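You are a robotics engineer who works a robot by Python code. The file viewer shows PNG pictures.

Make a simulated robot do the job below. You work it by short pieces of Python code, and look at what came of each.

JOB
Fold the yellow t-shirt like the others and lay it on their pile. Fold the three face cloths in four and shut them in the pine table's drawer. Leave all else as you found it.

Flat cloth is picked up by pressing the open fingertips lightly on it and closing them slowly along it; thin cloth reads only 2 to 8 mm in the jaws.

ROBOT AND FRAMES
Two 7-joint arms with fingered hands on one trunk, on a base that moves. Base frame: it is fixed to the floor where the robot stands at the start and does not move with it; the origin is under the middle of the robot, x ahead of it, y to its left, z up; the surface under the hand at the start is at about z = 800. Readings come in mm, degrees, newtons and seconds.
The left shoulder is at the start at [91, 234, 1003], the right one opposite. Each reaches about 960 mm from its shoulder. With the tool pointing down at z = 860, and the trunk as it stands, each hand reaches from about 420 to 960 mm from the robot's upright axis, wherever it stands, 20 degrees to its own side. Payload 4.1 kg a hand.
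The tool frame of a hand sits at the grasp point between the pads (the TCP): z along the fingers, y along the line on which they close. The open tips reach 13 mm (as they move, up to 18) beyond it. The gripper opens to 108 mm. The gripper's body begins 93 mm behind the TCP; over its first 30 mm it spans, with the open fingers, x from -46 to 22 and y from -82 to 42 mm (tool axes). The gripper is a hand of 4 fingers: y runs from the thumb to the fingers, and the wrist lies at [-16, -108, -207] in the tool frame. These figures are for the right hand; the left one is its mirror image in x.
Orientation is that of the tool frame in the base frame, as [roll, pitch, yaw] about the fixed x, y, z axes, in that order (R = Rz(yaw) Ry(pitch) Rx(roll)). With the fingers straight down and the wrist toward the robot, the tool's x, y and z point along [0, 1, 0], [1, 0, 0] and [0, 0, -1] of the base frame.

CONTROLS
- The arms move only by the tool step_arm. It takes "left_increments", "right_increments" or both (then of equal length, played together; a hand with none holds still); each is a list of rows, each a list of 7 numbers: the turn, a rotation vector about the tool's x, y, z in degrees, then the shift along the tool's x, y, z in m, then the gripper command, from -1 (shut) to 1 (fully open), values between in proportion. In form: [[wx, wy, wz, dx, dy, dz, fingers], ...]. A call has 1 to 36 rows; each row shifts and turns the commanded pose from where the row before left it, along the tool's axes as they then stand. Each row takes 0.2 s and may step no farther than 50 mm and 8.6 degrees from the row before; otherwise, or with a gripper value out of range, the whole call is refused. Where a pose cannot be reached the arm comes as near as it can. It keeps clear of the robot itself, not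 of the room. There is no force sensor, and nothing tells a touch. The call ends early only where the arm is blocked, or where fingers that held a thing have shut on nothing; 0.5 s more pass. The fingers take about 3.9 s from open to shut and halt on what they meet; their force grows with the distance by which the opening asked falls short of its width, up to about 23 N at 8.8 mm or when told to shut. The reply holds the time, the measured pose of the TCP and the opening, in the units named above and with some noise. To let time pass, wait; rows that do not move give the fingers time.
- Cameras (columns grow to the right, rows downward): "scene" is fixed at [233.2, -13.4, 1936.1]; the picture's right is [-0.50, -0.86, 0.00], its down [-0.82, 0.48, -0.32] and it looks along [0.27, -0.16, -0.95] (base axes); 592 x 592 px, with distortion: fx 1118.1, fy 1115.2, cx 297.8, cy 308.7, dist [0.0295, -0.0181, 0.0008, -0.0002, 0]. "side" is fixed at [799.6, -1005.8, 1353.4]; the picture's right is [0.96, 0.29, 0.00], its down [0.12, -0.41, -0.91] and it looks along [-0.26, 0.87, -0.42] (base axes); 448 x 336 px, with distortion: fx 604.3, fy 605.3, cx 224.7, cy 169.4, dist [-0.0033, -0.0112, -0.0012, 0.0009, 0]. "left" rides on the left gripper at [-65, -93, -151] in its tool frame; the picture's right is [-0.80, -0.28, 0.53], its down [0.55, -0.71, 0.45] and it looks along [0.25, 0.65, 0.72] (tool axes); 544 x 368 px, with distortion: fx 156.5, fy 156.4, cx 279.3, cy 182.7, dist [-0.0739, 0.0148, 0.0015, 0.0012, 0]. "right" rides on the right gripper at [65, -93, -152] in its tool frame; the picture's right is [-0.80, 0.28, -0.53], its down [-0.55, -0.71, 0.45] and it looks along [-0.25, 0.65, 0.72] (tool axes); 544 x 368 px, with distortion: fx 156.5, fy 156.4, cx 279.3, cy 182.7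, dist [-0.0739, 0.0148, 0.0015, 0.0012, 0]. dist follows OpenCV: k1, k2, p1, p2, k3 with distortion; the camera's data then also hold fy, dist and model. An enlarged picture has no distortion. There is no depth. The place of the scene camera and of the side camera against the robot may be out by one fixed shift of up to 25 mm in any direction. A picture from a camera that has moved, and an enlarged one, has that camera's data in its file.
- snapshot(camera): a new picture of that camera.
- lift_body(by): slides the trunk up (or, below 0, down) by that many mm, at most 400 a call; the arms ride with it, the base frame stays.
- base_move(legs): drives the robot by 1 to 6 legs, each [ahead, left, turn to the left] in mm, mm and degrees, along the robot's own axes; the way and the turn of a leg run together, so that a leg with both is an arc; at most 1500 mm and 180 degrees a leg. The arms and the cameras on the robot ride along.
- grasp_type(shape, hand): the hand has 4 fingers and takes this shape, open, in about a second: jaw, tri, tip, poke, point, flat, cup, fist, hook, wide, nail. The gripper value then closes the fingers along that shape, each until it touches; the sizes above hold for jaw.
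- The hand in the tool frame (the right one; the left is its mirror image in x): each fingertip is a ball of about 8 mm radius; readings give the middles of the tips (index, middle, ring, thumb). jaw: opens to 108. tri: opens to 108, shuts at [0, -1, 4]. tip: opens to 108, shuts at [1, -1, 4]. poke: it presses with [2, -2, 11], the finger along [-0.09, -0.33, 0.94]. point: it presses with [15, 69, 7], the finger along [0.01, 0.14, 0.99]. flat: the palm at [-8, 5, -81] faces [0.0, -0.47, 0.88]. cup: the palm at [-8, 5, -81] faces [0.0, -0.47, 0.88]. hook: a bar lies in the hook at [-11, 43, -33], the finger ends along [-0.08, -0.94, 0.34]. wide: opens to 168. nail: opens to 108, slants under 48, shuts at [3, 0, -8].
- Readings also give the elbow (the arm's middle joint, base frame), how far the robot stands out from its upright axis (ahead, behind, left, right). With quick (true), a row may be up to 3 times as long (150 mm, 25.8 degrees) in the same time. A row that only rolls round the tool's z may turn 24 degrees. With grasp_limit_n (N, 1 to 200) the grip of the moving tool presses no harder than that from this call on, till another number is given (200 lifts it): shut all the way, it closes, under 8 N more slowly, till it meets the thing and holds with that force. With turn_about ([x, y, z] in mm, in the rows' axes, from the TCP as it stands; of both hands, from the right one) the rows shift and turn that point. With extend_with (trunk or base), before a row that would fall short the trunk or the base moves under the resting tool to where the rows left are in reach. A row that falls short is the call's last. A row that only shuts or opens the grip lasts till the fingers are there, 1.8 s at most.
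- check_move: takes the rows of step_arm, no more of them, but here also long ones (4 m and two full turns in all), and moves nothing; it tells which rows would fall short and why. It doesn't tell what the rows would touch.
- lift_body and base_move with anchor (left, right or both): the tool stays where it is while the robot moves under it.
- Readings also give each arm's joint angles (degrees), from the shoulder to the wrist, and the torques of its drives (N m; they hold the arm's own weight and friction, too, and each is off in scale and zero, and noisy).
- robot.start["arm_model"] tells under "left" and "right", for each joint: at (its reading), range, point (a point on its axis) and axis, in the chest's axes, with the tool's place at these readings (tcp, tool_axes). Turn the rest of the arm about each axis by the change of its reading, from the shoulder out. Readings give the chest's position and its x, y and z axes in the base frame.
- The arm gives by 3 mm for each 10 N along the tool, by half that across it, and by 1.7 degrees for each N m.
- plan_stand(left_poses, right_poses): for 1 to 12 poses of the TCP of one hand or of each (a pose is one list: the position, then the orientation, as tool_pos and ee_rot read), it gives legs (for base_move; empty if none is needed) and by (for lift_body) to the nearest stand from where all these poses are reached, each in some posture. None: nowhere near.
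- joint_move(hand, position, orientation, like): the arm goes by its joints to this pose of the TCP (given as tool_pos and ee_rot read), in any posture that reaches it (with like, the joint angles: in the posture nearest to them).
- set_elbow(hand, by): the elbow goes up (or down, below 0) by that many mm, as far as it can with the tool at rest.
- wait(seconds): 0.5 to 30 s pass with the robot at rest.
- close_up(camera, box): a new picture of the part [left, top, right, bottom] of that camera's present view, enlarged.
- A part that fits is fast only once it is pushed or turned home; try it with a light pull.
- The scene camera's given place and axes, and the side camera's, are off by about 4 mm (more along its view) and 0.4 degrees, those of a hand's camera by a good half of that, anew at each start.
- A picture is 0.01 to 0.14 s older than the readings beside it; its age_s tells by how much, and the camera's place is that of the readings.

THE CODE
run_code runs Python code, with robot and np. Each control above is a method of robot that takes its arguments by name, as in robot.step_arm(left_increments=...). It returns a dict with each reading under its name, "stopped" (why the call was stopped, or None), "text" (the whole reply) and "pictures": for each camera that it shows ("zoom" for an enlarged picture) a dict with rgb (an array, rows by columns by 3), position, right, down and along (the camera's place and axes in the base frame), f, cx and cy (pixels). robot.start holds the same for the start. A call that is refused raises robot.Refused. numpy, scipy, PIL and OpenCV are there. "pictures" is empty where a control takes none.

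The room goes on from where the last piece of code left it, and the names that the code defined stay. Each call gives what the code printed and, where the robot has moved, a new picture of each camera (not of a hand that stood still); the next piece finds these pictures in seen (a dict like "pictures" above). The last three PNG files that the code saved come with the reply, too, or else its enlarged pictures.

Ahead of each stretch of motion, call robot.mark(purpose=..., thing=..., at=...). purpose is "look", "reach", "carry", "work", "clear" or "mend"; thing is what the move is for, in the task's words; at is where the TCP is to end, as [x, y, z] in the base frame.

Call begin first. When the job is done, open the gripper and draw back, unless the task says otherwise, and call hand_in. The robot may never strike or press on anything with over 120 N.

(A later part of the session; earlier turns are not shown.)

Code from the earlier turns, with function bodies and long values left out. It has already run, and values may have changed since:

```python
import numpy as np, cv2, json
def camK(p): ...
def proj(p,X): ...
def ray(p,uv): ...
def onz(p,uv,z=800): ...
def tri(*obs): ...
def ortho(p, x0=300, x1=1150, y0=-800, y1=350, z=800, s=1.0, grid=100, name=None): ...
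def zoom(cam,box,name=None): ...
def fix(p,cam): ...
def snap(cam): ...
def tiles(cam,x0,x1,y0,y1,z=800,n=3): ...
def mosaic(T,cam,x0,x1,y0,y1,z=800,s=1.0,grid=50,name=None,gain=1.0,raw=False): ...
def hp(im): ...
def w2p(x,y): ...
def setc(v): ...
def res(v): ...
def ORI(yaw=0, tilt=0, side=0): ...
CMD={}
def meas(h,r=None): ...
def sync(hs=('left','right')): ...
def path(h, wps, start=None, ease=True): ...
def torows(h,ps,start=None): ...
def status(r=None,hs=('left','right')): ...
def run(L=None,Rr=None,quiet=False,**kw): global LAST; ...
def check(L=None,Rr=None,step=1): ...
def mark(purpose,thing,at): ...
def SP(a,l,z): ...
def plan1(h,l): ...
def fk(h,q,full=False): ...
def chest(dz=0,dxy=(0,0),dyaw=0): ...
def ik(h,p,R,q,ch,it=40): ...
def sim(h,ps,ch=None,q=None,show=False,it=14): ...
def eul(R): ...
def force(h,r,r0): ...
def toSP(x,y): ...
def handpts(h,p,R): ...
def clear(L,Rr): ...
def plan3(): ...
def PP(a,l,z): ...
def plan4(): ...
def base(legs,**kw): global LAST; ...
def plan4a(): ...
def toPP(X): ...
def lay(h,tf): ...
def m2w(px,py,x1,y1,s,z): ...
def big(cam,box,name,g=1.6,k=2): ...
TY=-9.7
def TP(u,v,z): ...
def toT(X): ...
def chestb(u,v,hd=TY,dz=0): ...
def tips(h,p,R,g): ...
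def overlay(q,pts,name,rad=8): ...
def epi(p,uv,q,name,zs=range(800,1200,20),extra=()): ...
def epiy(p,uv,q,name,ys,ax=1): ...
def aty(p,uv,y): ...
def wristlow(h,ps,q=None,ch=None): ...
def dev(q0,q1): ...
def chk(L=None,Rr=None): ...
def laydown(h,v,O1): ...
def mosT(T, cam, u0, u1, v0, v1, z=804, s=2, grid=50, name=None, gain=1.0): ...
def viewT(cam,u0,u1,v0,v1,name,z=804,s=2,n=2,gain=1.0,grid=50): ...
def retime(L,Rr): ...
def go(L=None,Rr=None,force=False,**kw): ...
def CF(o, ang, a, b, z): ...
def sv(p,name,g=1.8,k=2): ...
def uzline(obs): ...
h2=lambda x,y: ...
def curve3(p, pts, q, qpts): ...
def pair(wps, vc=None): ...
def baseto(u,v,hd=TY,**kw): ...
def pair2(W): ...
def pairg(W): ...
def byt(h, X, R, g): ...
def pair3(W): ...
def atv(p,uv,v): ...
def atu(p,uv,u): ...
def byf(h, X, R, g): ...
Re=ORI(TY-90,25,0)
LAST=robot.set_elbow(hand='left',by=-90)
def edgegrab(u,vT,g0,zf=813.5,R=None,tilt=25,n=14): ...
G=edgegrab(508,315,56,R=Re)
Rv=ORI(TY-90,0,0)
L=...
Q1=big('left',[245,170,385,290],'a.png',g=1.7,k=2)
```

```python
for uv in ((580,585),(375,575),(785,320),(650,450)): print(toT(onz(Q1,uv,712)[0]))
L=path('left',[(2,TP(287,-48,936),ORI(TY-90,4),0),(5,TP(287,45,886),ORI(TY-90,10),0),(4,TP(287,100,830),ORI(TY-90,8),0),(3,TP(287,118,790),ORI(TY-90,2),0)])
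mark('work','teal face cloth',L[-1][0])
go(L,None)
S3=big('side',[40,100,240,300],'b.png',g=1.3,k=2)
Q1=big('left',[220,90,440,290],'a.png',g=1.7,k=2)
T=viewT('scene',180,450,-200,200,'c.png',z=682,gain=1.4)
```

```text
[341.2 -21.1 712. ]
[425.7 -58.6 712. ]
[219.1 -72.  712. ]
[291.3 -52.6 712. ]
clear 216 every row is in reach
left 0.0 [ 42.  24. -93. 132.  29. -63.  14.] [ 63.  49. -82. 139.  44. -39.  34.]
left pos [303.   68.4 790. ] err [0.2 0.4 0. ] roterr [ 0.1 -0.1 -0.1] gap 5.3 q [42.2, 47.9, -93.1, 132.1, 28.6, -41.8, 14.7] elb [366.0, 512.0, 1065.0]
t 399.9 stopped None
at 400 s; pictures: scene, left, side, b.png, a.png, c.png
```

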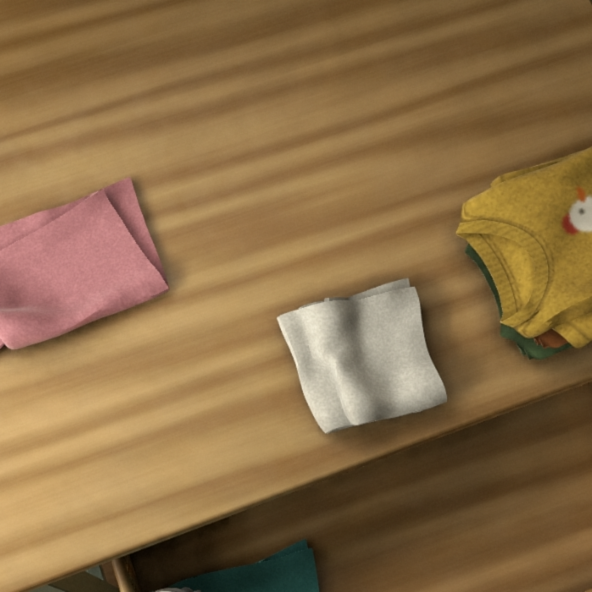

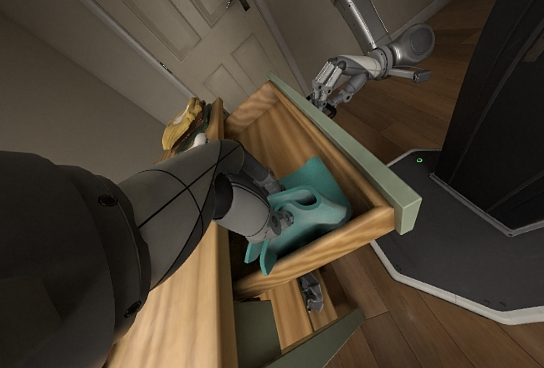

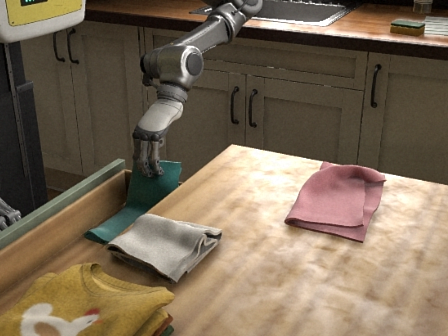

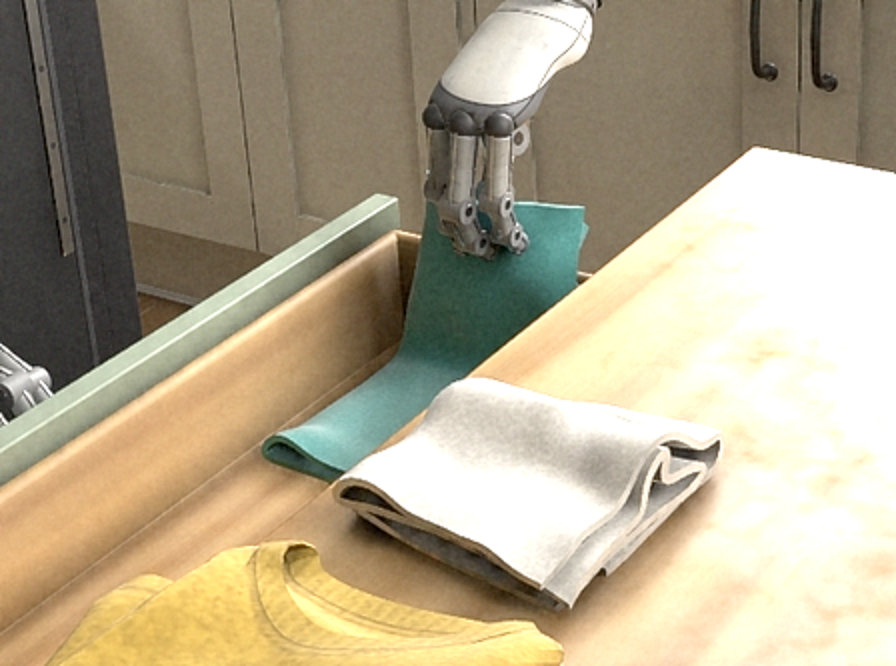

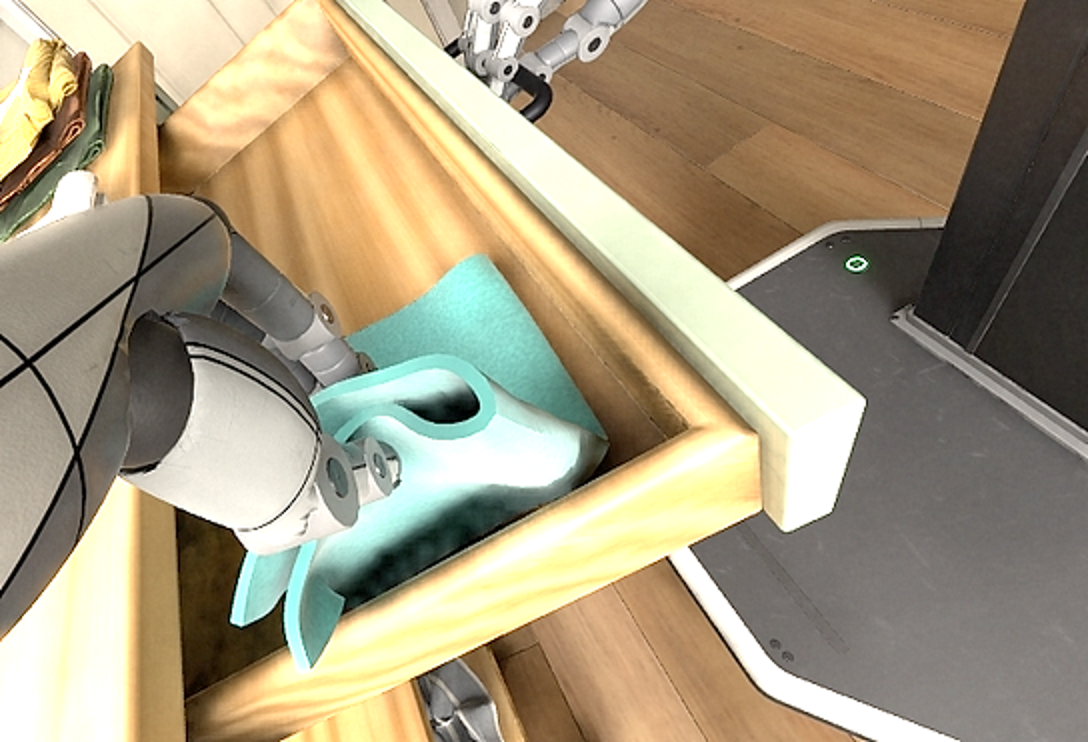

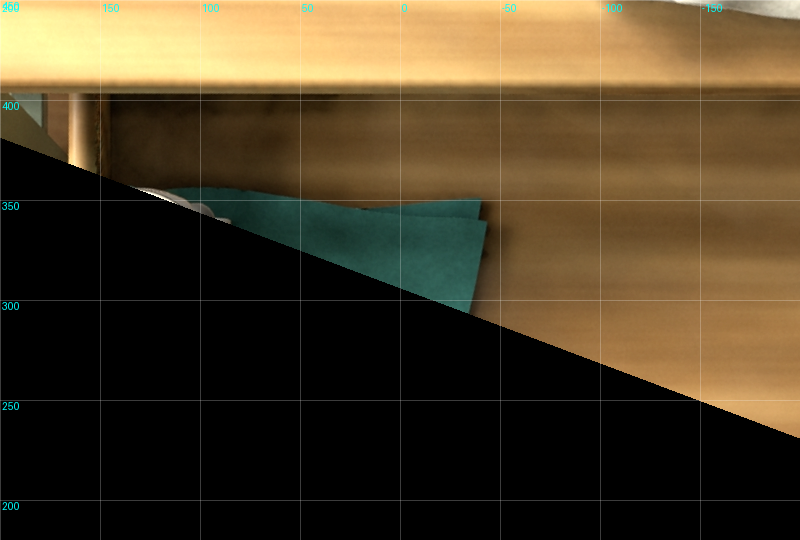

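```python
X,e=tri((Q1,(487,257)),(S3,(263,445)));print(toT(X),e)
L=path('left',[(3,TP(286,90,784),ORI(TY-90,-8),0),(4,TP(284,38,757),ORI(TY-90,-20),0),(4,TP(283,4,716),ORI(TY-90,-27),0)])
mark('work','teal face cloth',L[-1][0])
go(L,None)
S3=big('side',[50,150,200,280],'b.png',g=1.4,k=2)
Q1=big('left',[220,130,420,340],'a.png',g=1.7,k=2)
```

```text
[207.3 -23.6 685.9] [1.3, 1.3]
clear 130 every row is in reach
left 0.0 [ 43.  12. -99. 107.  30. -71.  16.] [ 53.  46. -93. 131.  43. -44.  25.]
left pos [279.1 -44.3 715.2] err [-0.5 -0.6 -0.8] roterr [ 0.2 -0.   0.2] gap 2.8 q [52.3, 12.5, -98.4, 107.0, 42.0, -71.7, 24.1] elb [394.0, 276.0, 1020.0]
t 402.6 stopped None
at 403 s; pictures: scene, left, side, b.png, a.png
```

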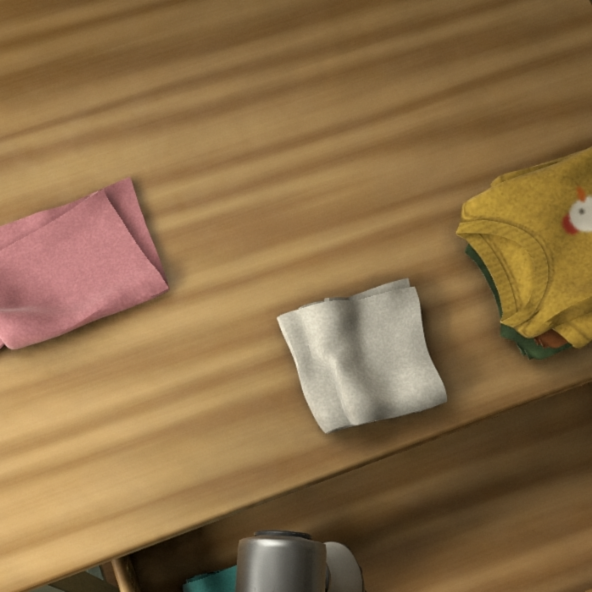

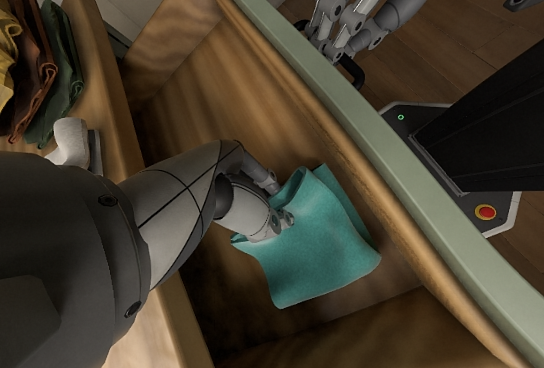

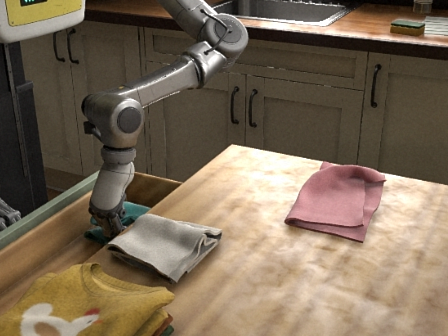

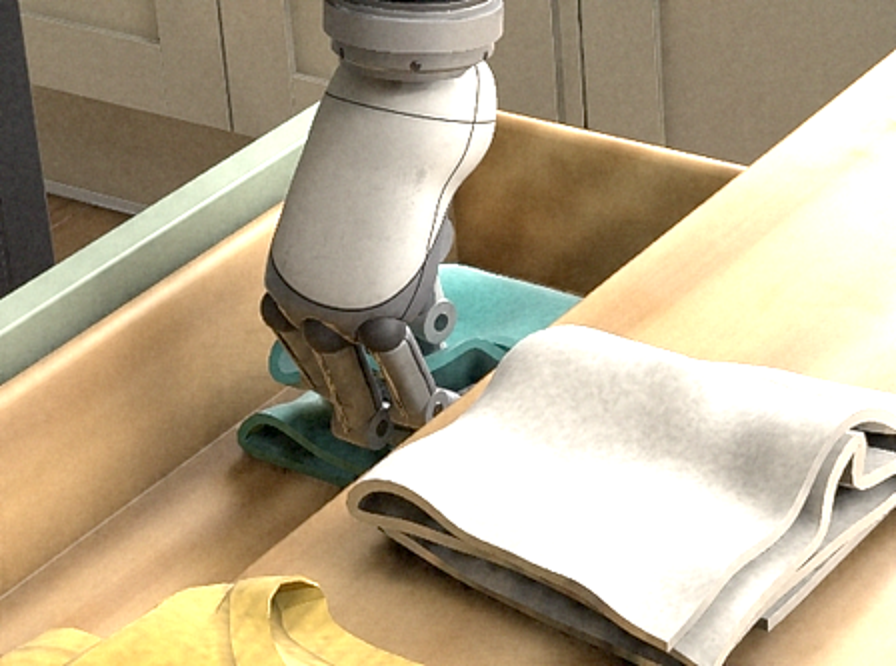

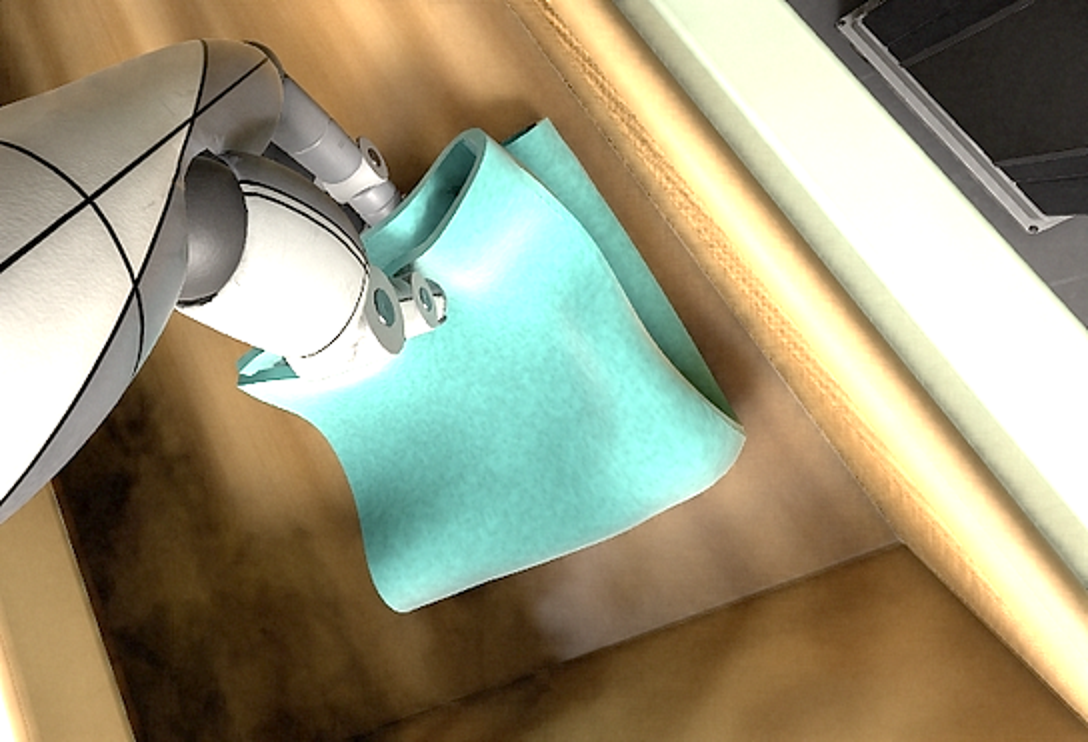

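```python
X,e=tri((Q1,(547,118)),(S3,(240,438)));print('low tube end',toT(X),e)
X,e=tri((Q1,(478,128)),(S3,(272,362)));print('top tube end',toT(X),e)
for uv,z in (((745,437),688),((400,610),690),((570,550),690),((238,384),722)): print(toT(onz(Q1,uv,z)[0]))
```

```text
low tube end [207.6 -25.5 683.1] [0.4, 0.4]
top tube end [229.5 -26.9 724.9] [0.3, 0.3]
[215.4 102.4 688. ]
[361.1 108.2 690. ]
[287.3 111.8 690. ]
[360.6   2.4 722. ]
at 403 s; pictures: none, as the robot has not moved
```

```python
L=path('left',[(3,TP(273,0,713),ORI(TY-101,-27),0),(4,TP(272,-9,716),ORI(TY-101,-26),24),(3,TP(272,-36,745),ORI(TY-98,-22),38),(4,TP(290,-40,830),ORI(TY-90,-10),50)])
mark('clear','teal face cloth',L[-1][0])
go(L,None)
S3=big('side',[50,150,200,280],'b.png',g=1.4,k=2)
Q1=big('left',[260,170,460,368],'a.png',g=1.7,k=2)
T=viewT('left',180,400,-100,160,'c.png',s=3,n=1,z=695,gain=1.6)
```

```text
clear 106 every row is in reach
left 0.0 [  53.   10. -101.  106.   41.  -71.   15.] [ 55.  18. -88. 121.  45. -68.  26.]
left pos [278.3 -89.2 829.9] err [-0.8 -0.9 -0.1] roterr [ 0.3  0.  -0.1] gap 47.8 q [54.8, 17.8, -88.5, 121.4, 40.5, -68.3, 26.2] elb [415.0, 301.0, 1046.0]
t 406.6 stopped None
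at 407 s; pictures: scene, left, side, b.png, a.png, c.png
```

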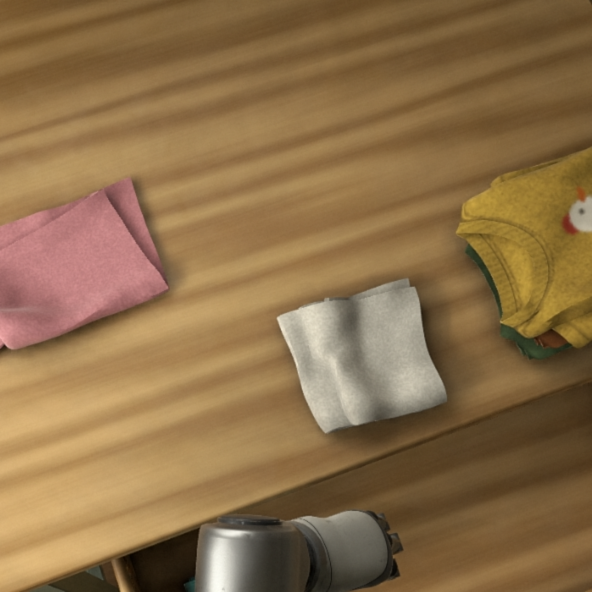

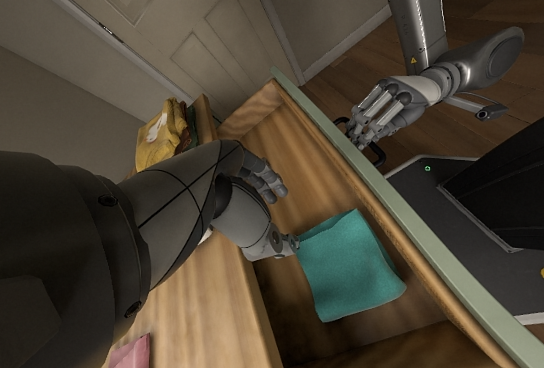

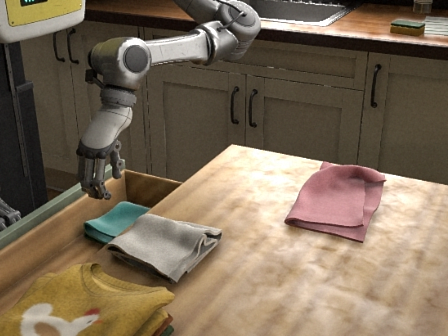

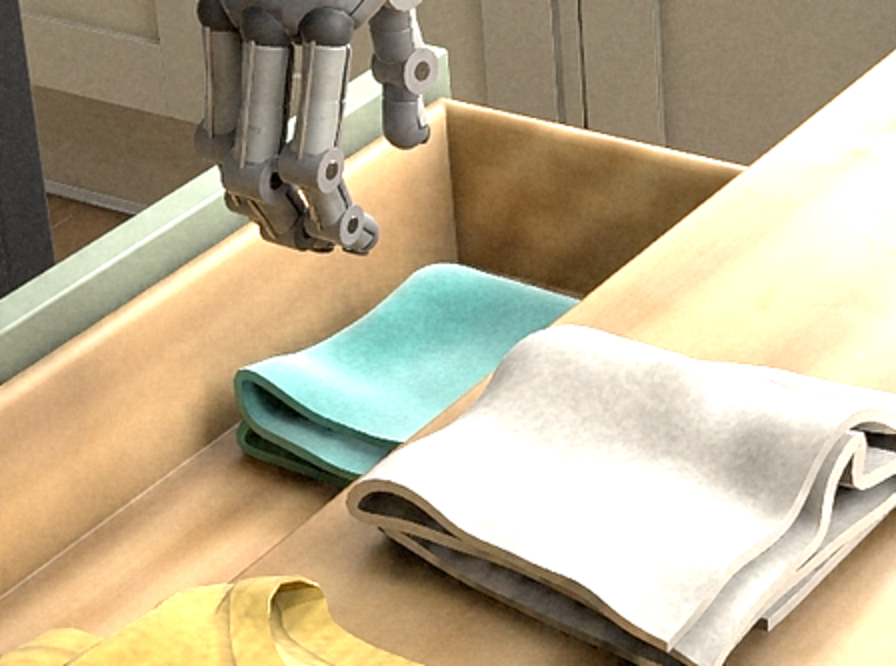

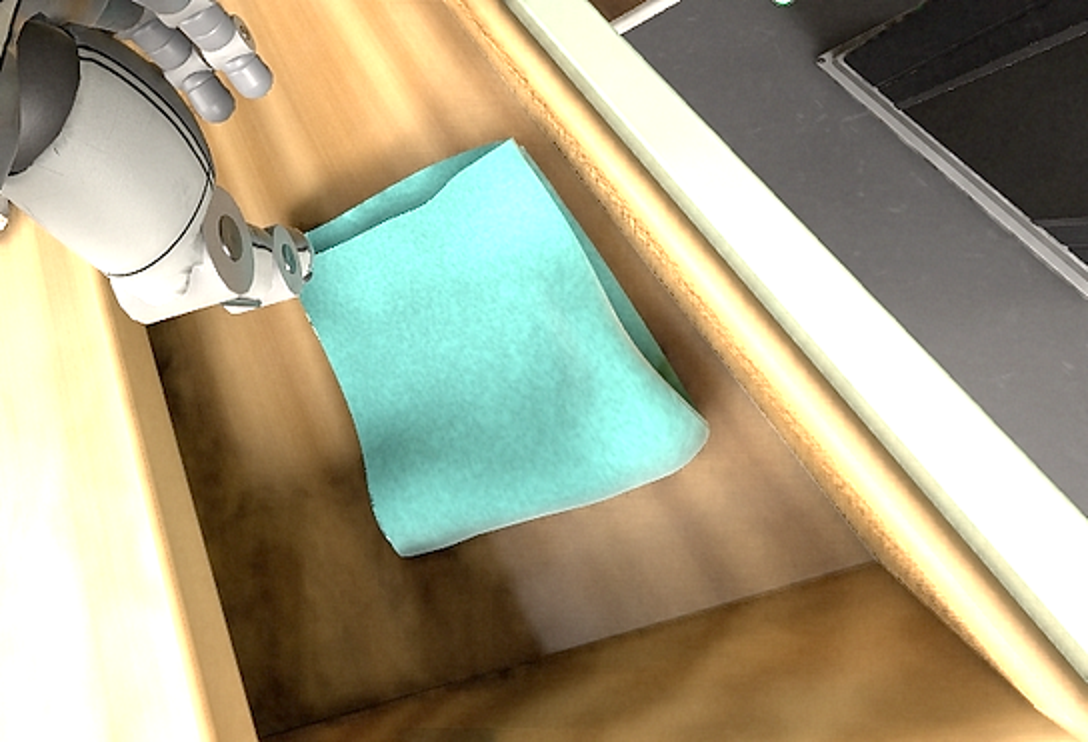

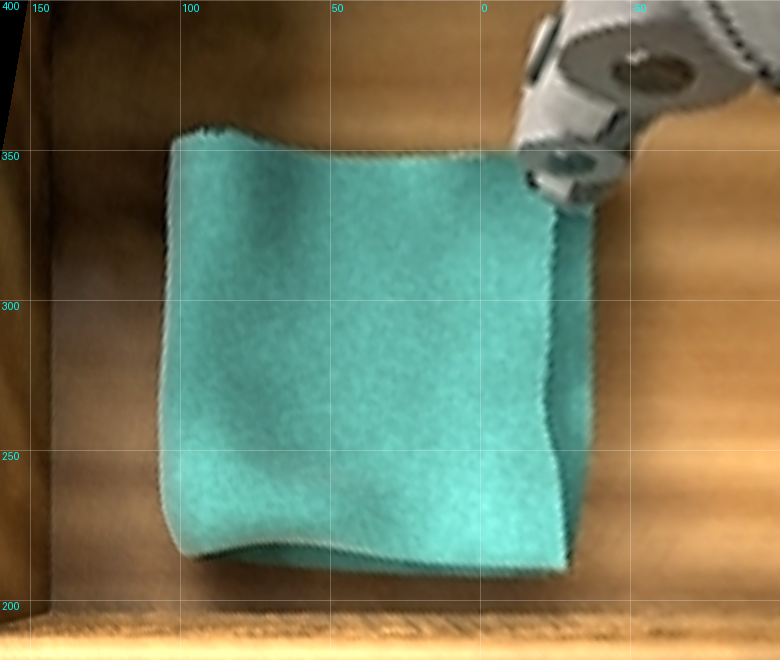

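```python
Ph2=byf('left',TP(680,236,880),Re,78)
L=path('left',[(5,TP(380,70,905),ORI(TY-88,-2),60),(9,Ph2,Re,78)])
mark('reach','pink face cloth',Ph2)
go(L,None)
Q1=big('left',[220,120,400,280],'a.png',g=1.3,k=2)
S3=big('side',[280,130,400,250],'b.png',g=1.0,k=2)
```

```text
clear 180 every row is in reach
left 0.0 [ 54.  20. -88.  38.  41. -76. -93.] [ 59.  55. -49. 131. 130. -36.  25.]
left pos [717.6 161.5 863.6] err [ 0.1 -0.2 -0.2] roterr [-0.2  0.2  0. ] gap 77.8 q [57.3, 35.6, -45.5, 42.7, 126.1, -76.1, -90.9] elb [445.0, 407.0, 1120.0]
t 410.2 stopped None
at 410 s; pictures: scene, left, side, a.png, b.png
```

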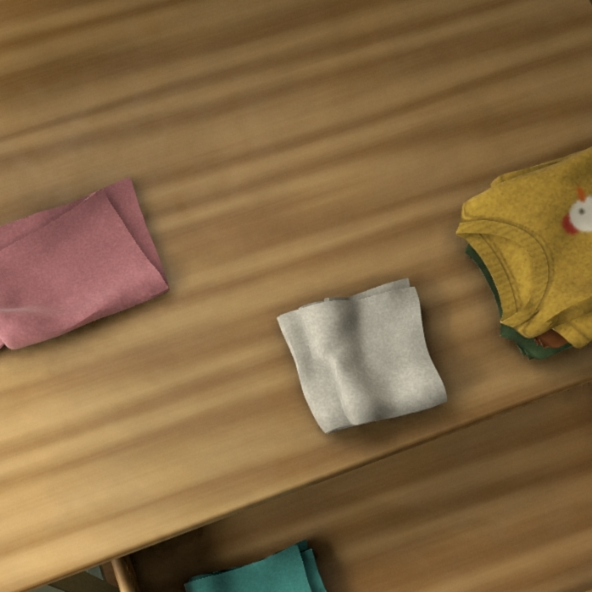

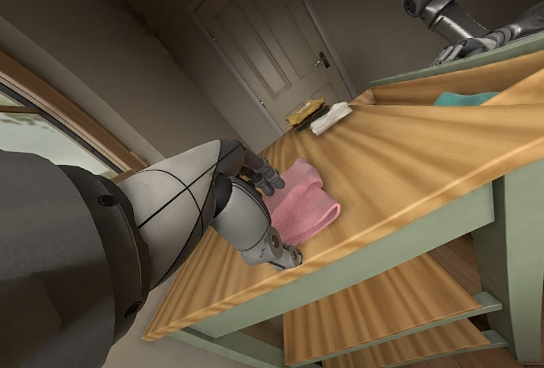

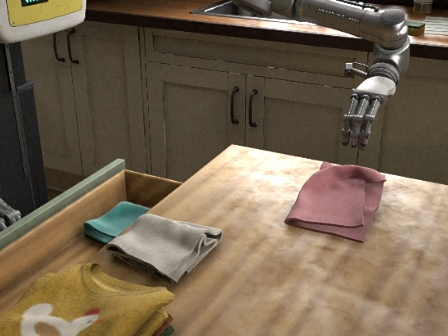

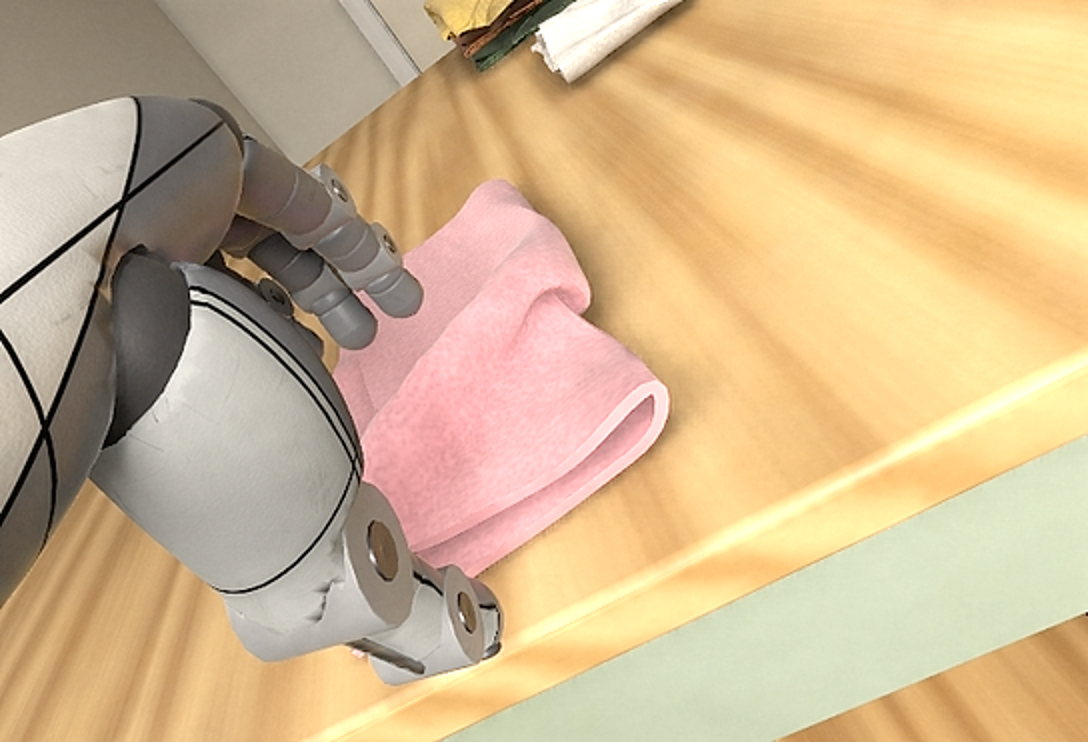

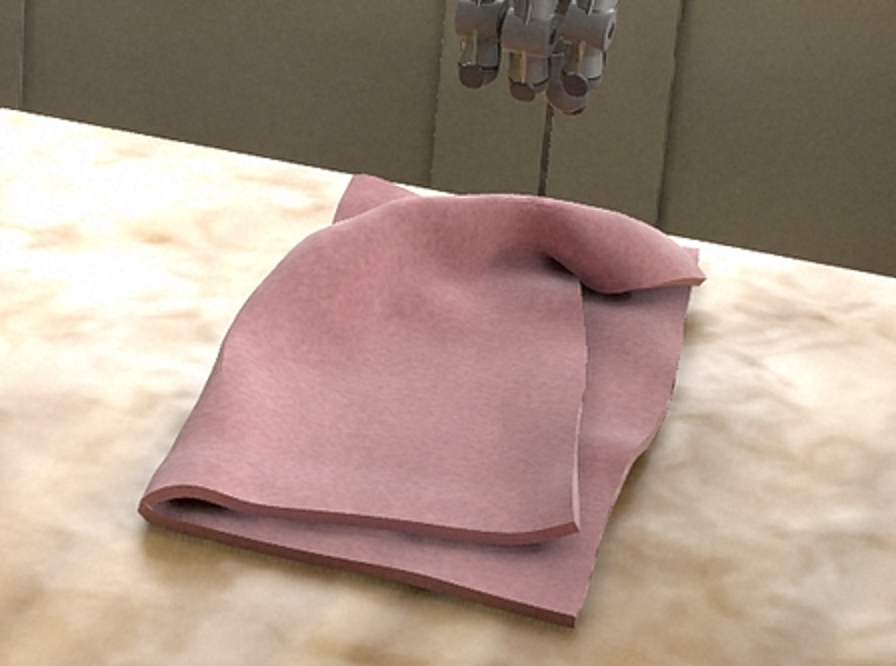

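```python
import inspect
print({h:(np.round(toT(CMD[h][0]),1),CMD[h][2]) for h in CMD})
from PIL import Image
for c in ('scene','side','left'):
    r=robot.snapshot(camera=c)
    Image.fromarray(r['pictures'][c]['rgb']).resize((r['pictures'][c]['rgb'].shape[1]*2,r['pictures'][c]['rgb'].shape[0]*2),Image.LANCZOS).save(f'/tmp/{c}_now.png')
```

```text
{'left': (array([680. , 280.3, 863.8]), np.float64(78.0)), 'right': (array([ 137., -124.,  715.]), np.float64(0.0))}
at 410 s; pictures: scene_now.png, side_now.png, left_now.png
```

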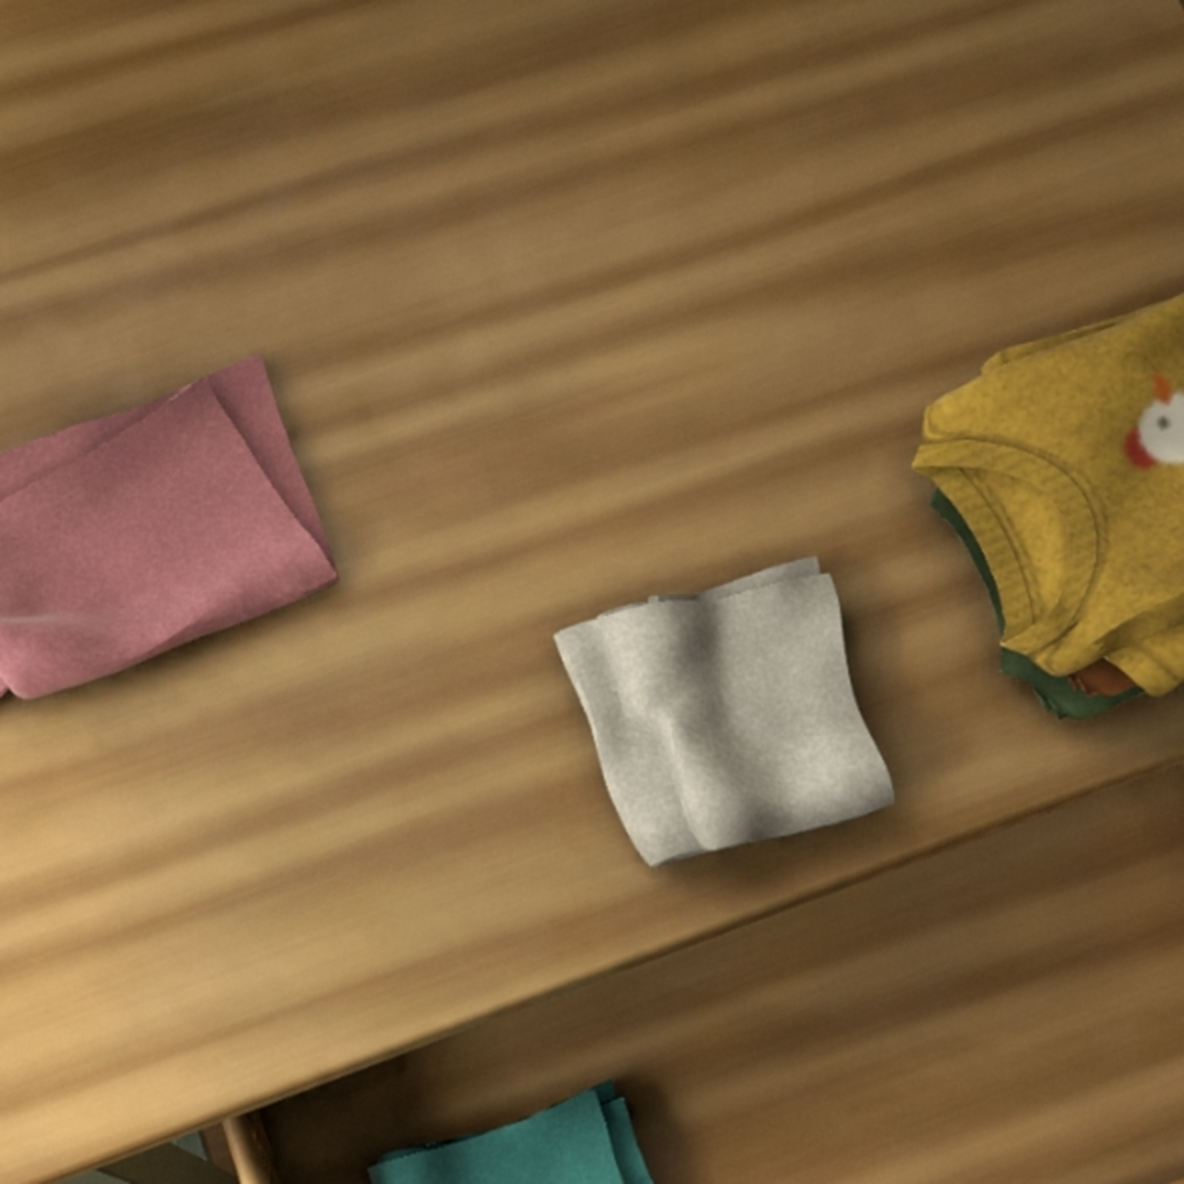

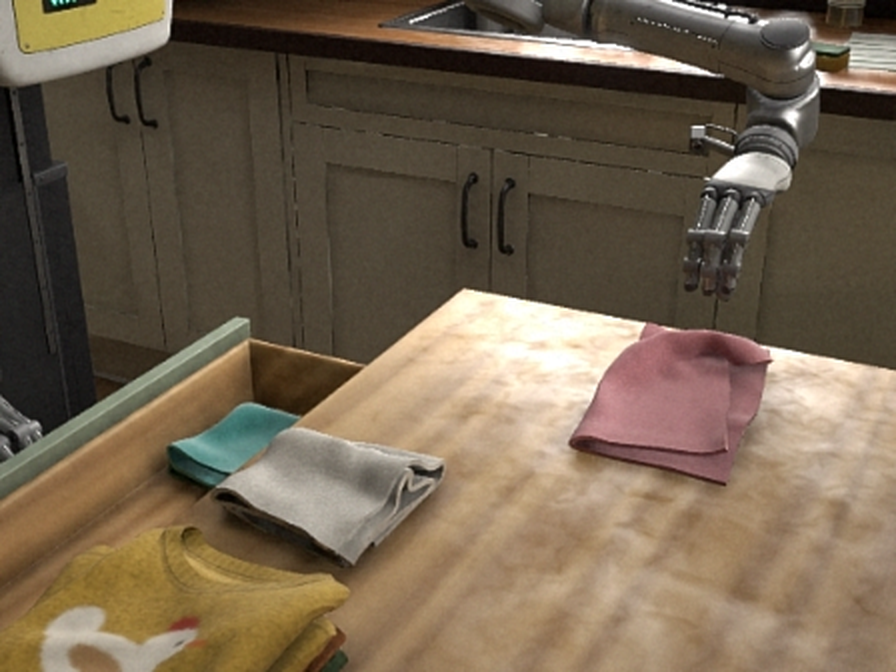

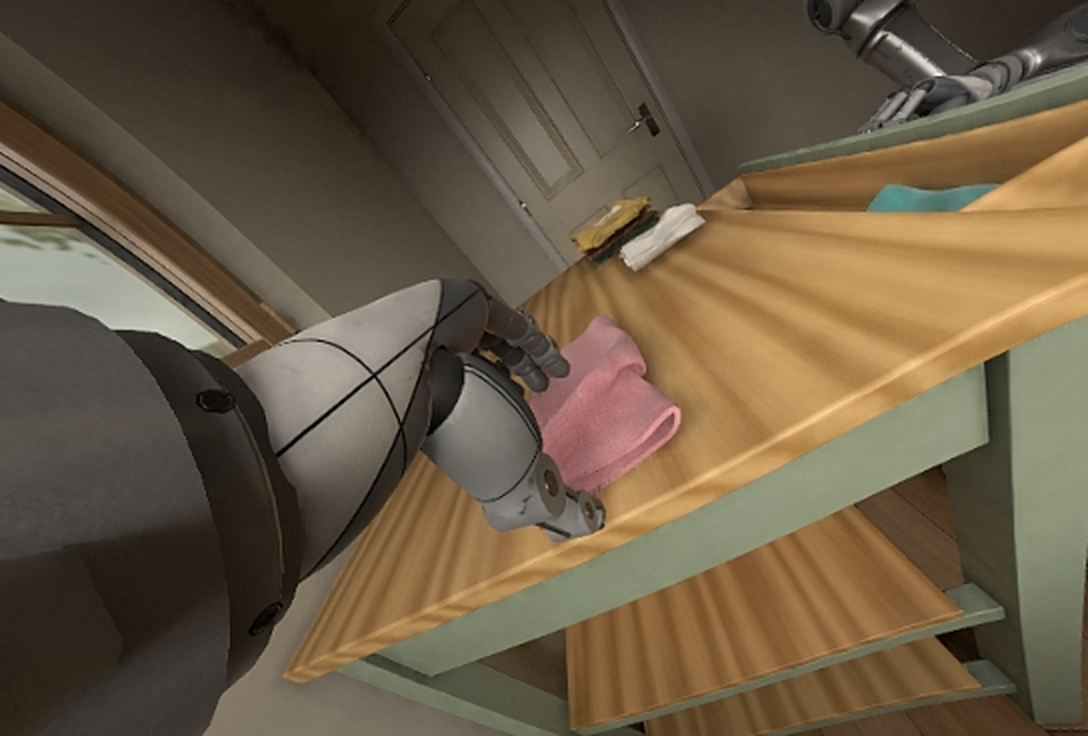

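```python
G=edgegrab(680,315,80,R=Re,n=18)
L=path('left',[(4,G[0][0],Re,80)])+G[1:]+[G[-1]]*3
mark('reach','pink face cloth',G[-1][0])
r=go(L)
p=big('left',[220,130,380,290],'/tmp/a.png',g=1.2,k=1)
p=big('side',[260,120,440,255],'/tmp/b.png',g=1.0,k=1)
```

```text
clear 638 left hand would fall short: row 3, 4 (row 3: the arm is stretched; short by 9.0 mm and 0.0 degrees; the last pose is in reach with the trunk
left 11.7 [  55.   21.  -45.   25.   90.  -90. -100.] [ 60.  33.  -9.  37. 125. -77. -94.]
NOT RUN
at 410 s; pictures: scene, side, a.png, b.png
```

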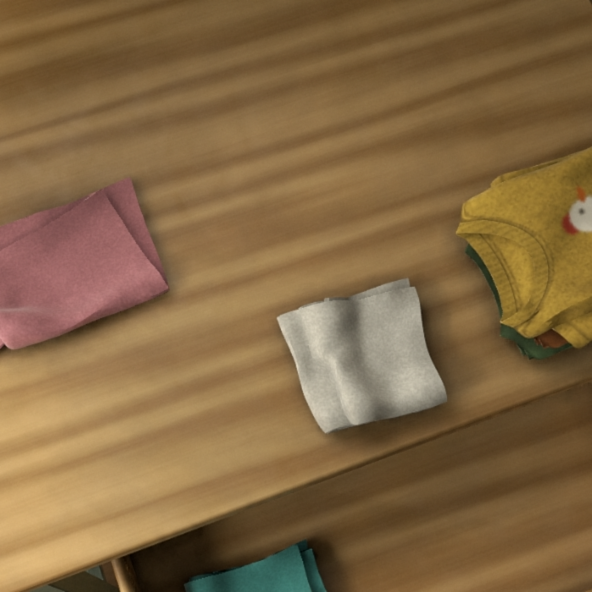

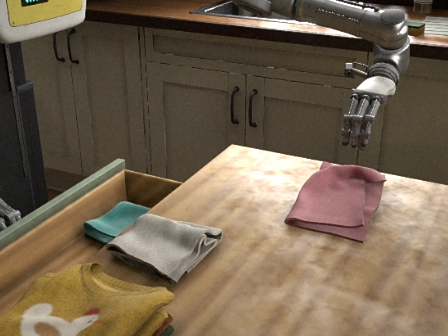

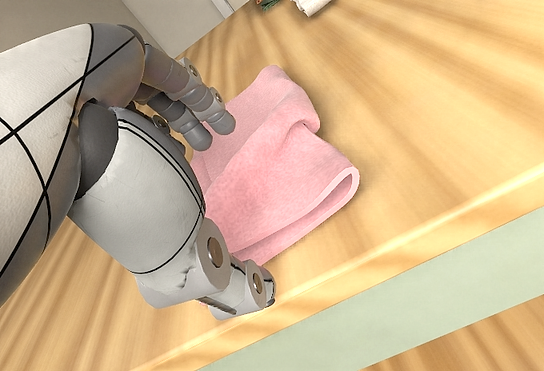

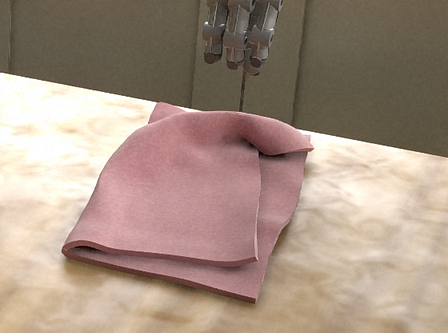

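```python
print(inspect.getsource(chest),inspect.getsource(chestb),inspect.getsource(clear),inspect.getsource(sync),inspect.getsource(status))
print(LAST['left_joint angles'],LAST['right_joint angles'])
print([k for k in LAST.keys()])
print(chest())
print(robot.start['arm_model']['left'])
```

```text
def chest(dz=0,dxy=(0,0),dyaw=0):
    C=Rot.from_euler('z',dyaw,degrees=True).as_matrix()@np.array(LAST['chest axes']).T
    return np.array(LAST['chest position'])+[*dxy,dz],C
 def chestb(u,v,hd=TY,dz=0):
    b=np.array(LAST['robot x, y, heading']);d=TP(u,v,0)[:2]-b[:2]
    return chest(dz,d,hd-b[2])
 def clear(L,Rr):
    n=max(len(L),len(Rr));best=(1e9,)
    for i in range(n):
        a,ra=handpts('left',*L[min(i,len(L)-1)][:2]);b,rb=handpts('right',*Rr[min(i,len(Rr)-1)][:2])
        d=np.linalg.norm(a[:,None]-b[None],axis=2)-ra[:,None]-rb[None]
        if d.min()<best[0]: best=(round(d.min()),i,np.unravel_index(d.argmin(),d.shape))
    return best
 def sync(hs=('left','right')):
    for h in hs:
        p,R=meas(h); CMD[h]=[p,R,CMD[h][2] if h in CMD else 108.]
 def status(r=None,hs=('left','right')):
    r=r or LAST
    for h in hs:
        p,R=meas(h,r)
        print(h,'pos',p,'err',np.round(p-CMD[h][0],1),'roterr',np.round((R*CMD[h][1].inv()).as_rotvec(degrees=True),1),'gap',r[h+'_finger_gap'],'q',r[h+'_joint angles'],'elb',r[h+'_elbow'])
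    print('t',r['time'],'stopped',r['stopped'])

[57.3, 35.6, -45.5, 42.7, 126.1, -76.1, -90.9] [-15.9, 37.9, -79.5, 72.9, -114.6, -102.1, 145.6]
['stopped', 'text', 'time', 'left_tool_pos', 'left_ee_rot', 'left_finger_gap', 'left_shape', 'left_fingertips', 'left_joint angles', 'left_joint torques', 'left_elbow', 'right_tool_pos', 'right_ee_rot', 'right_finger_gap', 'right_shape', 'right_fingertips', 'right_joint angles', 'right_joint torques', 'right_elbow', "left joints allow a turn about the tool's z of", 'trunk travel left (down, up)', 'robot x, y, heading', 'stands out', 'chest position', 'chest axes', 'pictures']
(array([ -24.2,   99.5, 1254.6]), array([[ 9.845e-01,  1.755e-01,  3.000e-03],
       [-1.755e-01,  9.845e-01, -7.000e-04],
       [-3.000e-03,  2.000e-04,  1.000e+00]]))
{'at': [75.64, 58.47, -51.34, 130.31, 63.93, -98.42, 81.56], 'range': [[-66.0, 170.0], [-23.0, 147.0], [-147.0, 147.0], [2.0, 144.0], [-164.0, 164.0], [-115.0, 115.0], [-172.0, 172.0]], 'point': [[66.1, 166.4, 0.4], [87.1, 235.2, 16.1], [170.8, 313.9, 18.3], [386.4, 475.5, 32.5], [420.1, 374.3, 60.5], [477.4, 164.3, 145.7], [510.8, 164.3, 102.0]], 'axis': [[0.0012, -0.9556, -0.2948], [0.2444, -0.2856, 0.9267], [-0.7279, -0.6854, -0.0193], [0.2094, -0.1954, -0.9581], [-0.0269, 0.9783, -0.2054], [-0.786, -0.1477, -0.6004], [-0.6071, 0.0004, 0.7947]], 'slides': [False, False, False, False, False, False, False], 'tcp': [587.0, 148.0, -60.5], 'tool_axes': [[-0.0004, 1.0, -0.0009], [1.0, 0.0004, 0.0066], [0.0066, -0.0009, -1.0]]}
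at 410 s; pictures: none, as the robot has not moved
```

```python
def RT(t,hd=TY-90,s=0): return ORI(hd,t,s)
dv=-152
def drape(dv,start):
    return path('left',[(3,TP(680,295,890),RT(12),0),(7,TP(600,190,1020),RT(10),0),(6,TP(470,20,1078),RT(8),0),(7,TP(305,-45+dv,1045),RT(6),0),(3,TP(287,-50+dv,965),RT(4),0),(2,TP(287,-48+dv,936),RT(4),0),(4,TP(287,45+dv,886),RT(10),0),(3,TP(287,100+dv,830),RT(8),0),(3,TP(287,118+dv,790),RT(2),0),(3,TP(286,90+dv,784),RT(-8),0),(3,TP(284,38+dv,757),RT(-20),0),(3,TP(283,4+dv,716),RT(-27),0)],start=start)
for dz in (0,-30,-50):
    ch=chest(dz)
    D=drape(-152,G[-1])
    print(dz,sim('left',L,ch=ch),sim('left',L+D,ch=ch), sim('right',[tuple(CMD['right'])]*3,ch=ch))
sim('left',L+D,ch=chest(-40),show=5)
print(clear(D,[tuple(CMD['right'])]))
```

```text
0 (np.float64(11.8), array([  55.,   21.,  -44.,   26.,   90.,  -90., -100.]), array([ 60.,  33.,  -9.,  38., 124., -78., -93.]), np.float64(23.0)) (np.float64(11.8), array([  40.,  -11.,  -92.,   26.,   30.,  -90., -100.]), array([ 63.,  33.,  -9., 124., 124., -54.,  25.]), np.float64(23.0)) (np.float64(0.0), array([ -17.,   38.,  -79.,   73., -116., -102.,  146.]), array([ -16.,   38.,  -77.,   73., -115., -101.,  146.]), np.float64(1.0))
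-30 (np.float64(0.0), array([  57.,   27.,  -45.,   24.,  108.,  -87., -100.]), array([ 60.,  37., -26.,  46., 125., -76., -88.]), np.float64(9.0)) (np.float64(0.0), array([  49.,   -9.,  -95.,   24.,   29.,  -87., -100.]), array([ 75.,  45., -26., 127., 125., -51.,  34.]), np.float64(15.0)) (np.float64(0.0), array([ -18.,   41.,  -79.,   81., -116., -100.,  141.]), array([ -17.,   41.,  -78.,   81., -116.,  -99.,  142.]), np.float64(1.0))
-50 (np.float64(0.0), array([ 55.,  31., -45.,  37., 112., -84., -93.]), array([ 58.,  39., -30.,  50., 126., -75., -85.]), np.float64(6.0)) (np.float64(0.0), array([ 52.,  -8., -95.,  37.,  30., -84., -93.]), array([ 79.,  47., -30., 129., 126., -52.,  36.]), np.float64(12.0)) (np.float64(0.0), array([ -18.,   43.,  -79.,   86., -117., -100.,  139.]), array([ -17.,   44.,  -78.,   86., -116.,  -99.,  139.]), np.float64(1.0))
0 [717. 161. 853.] [ 58.  38. -45.  48. 126. -75. -86.] 0.0 0.0 elb [ 445.  422. 1089.] wr [765. 341. 995.]
5 [717. 159. 799.] [ 58.  30. -39.  33. 119. -80. -95.] 0.0 0.0 elb [ 448.  372. 1070.] wr [764. 339. 941.]
10 [719. 169. 803.] [ 57.  30. -36.  33. 116. -82. -95.] 0.0 0.0 elb [ 447.  377. 1068.] wr [766. 349. 945.]
15 [720. 179. 808.] [ 57.  30. -33.  33. 114. -83. -95.] 0.0 0.0 elb [ 446.  381. 1068.] wr [768. 359. 950.]
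20 [722. 188. 813.] [ 56.  31. -30.  33. 112. -85. -94.] 0.0 0.0 elb [ 446.  384. 1070.] wr [769. 369. 955.]
25 [722. 188. 829.] [ 54.  34. -32.  44. 110. -82. -87.] 0.0 0.0 elb [ 438.  408. 1064.] wr [768. 360. 981.]
30 [694. 147. 953.] [ 57.  44. -38.  77. 105. -77. -56.] 0.0 0.0 elb [ 438.  459. 1106.] wr [ 734.  287. 1136.]
35 [ 603.   67. 1033.] [ 59.  46. -40. 102. 101. -71. -31.] 0.0 0.0 elb [ 441.  467. 1128.] wr [ 643.  204. 1219.]
40 [ 467.  -59. 1078.] [ 68.  37. -48. 120.  85. -67.   1.] 0.0 0.0 elb [ 470.  392. 1147.] wr [ 506.   72. 1268.]
45 [ 305. -218. 1061.] [ 77.  12. -63. 119.  62. -68.  29.] 0.0 0.0 elb [ 462.  211. 1142.] wr [ 344.  -91. 1253.]
50 [ 249. -247.  965.] [ 72.   4. -75. 115.  49. -65.  35.] 0.0 0.0 elb [ 433.  172. 1096.] wr [ 285. -130. 1164.]
55 [ 261. -179.  900.] [ 61.  14. -83. 123.  37. -58.  34.] 0.0 0.0 elb [ 431.  265. 1036.] wr [ 300.  -46. 1088.]
60 [276. -91. 813.] [ 51.  26. -89. 126.  30. -51.  27.] 0.0 0.0 elb [408. 363. 999.] wr [ 314.   35. 1007.]
65 [ 271. -109.  784.] [ 57.  16. -92. 118.  39. -63.  29.] 0.0 0.0 elb [ 421.  285. 1015.] wr [ 301.  -35. 1004.]
70 [ 255. -188.  724.] [ 63.  -7. -95.  90.  54. -70.  25.] 0.0 0.0 elb [ 375.  137. 1026.] wr [ 272. -184.  958.]
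71 [ 254. -194.  716.] [ 63.  -9. -95.  86.  55. -70.  24.] 0.0 0.0 elb [ 367.  127. 1024.] wr [ 270. -194.  950.]
(108, 46, (np.int64(0), np.int64(0)))
at 410 s; pictures: none, as the robot has not moved
```

```python
mark('reach','pink face cloth',G[-1][0])
keepR=list(CMD['right'])
r=robot.lift_body(by=-40,anchor='right');LAST=r
print(r['stopped'],r['chest position'])
sync(('left',));status()
print(toT(CMD['left'][0]))
L=path('left',[(2,G[0][0],Re,80)])+G[1:]+[G[-1]]*3
r=go(L)
p=big('left',[220,130,380,290],'/tmp/a.png',g=1.2,k=1)
p=big('side',[260,120,440,255],'/tmp/b.png',g=1.0,k=1)
```

```text
None [-24.2, 99.3, 1215.2]
left pos [718.1 162.  823.6] err [0. 0. 0.] roterr [0. 0. 0.] gap 77.8 q [57.8, 35.9, -47.5, 42.3, 127.9, -75.5, -91.5] elb [446.0, 407.0, 1084.0]
right pos [ 114.9 -145.1  712.8] err [ 0.8  0.2 -2.2] roterr [0.1 0.1 0.3] gap 0.2 q [-16.6, 42.4, -80.3, 82.8, -115.3, -100.7, 140.1] elb [-144.0, -356.0, 925.0]
t 411.6 stopped None
[680.5 280.7 823.6]
clear 638 every row is in reach
left 0.0 [ 59.  30. -47.  29. 126. -82. -98.] [ 60.  33. -45.  36. 127. -77. -95.]
left pos [721.9 190.3 816.2] err [-0.5 -0.1  2.5] roterr [-0.1 -0.1 -0.1] gap 0.0 q [58.4, 34.5, -44.3, 34.4, 125.7, -80.8, -96.0] elb [449.0, 398.0, 1085.0]
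t 416.7 stopped None
at 417 s; pictures: scene, left, side, a.png, b.png
```

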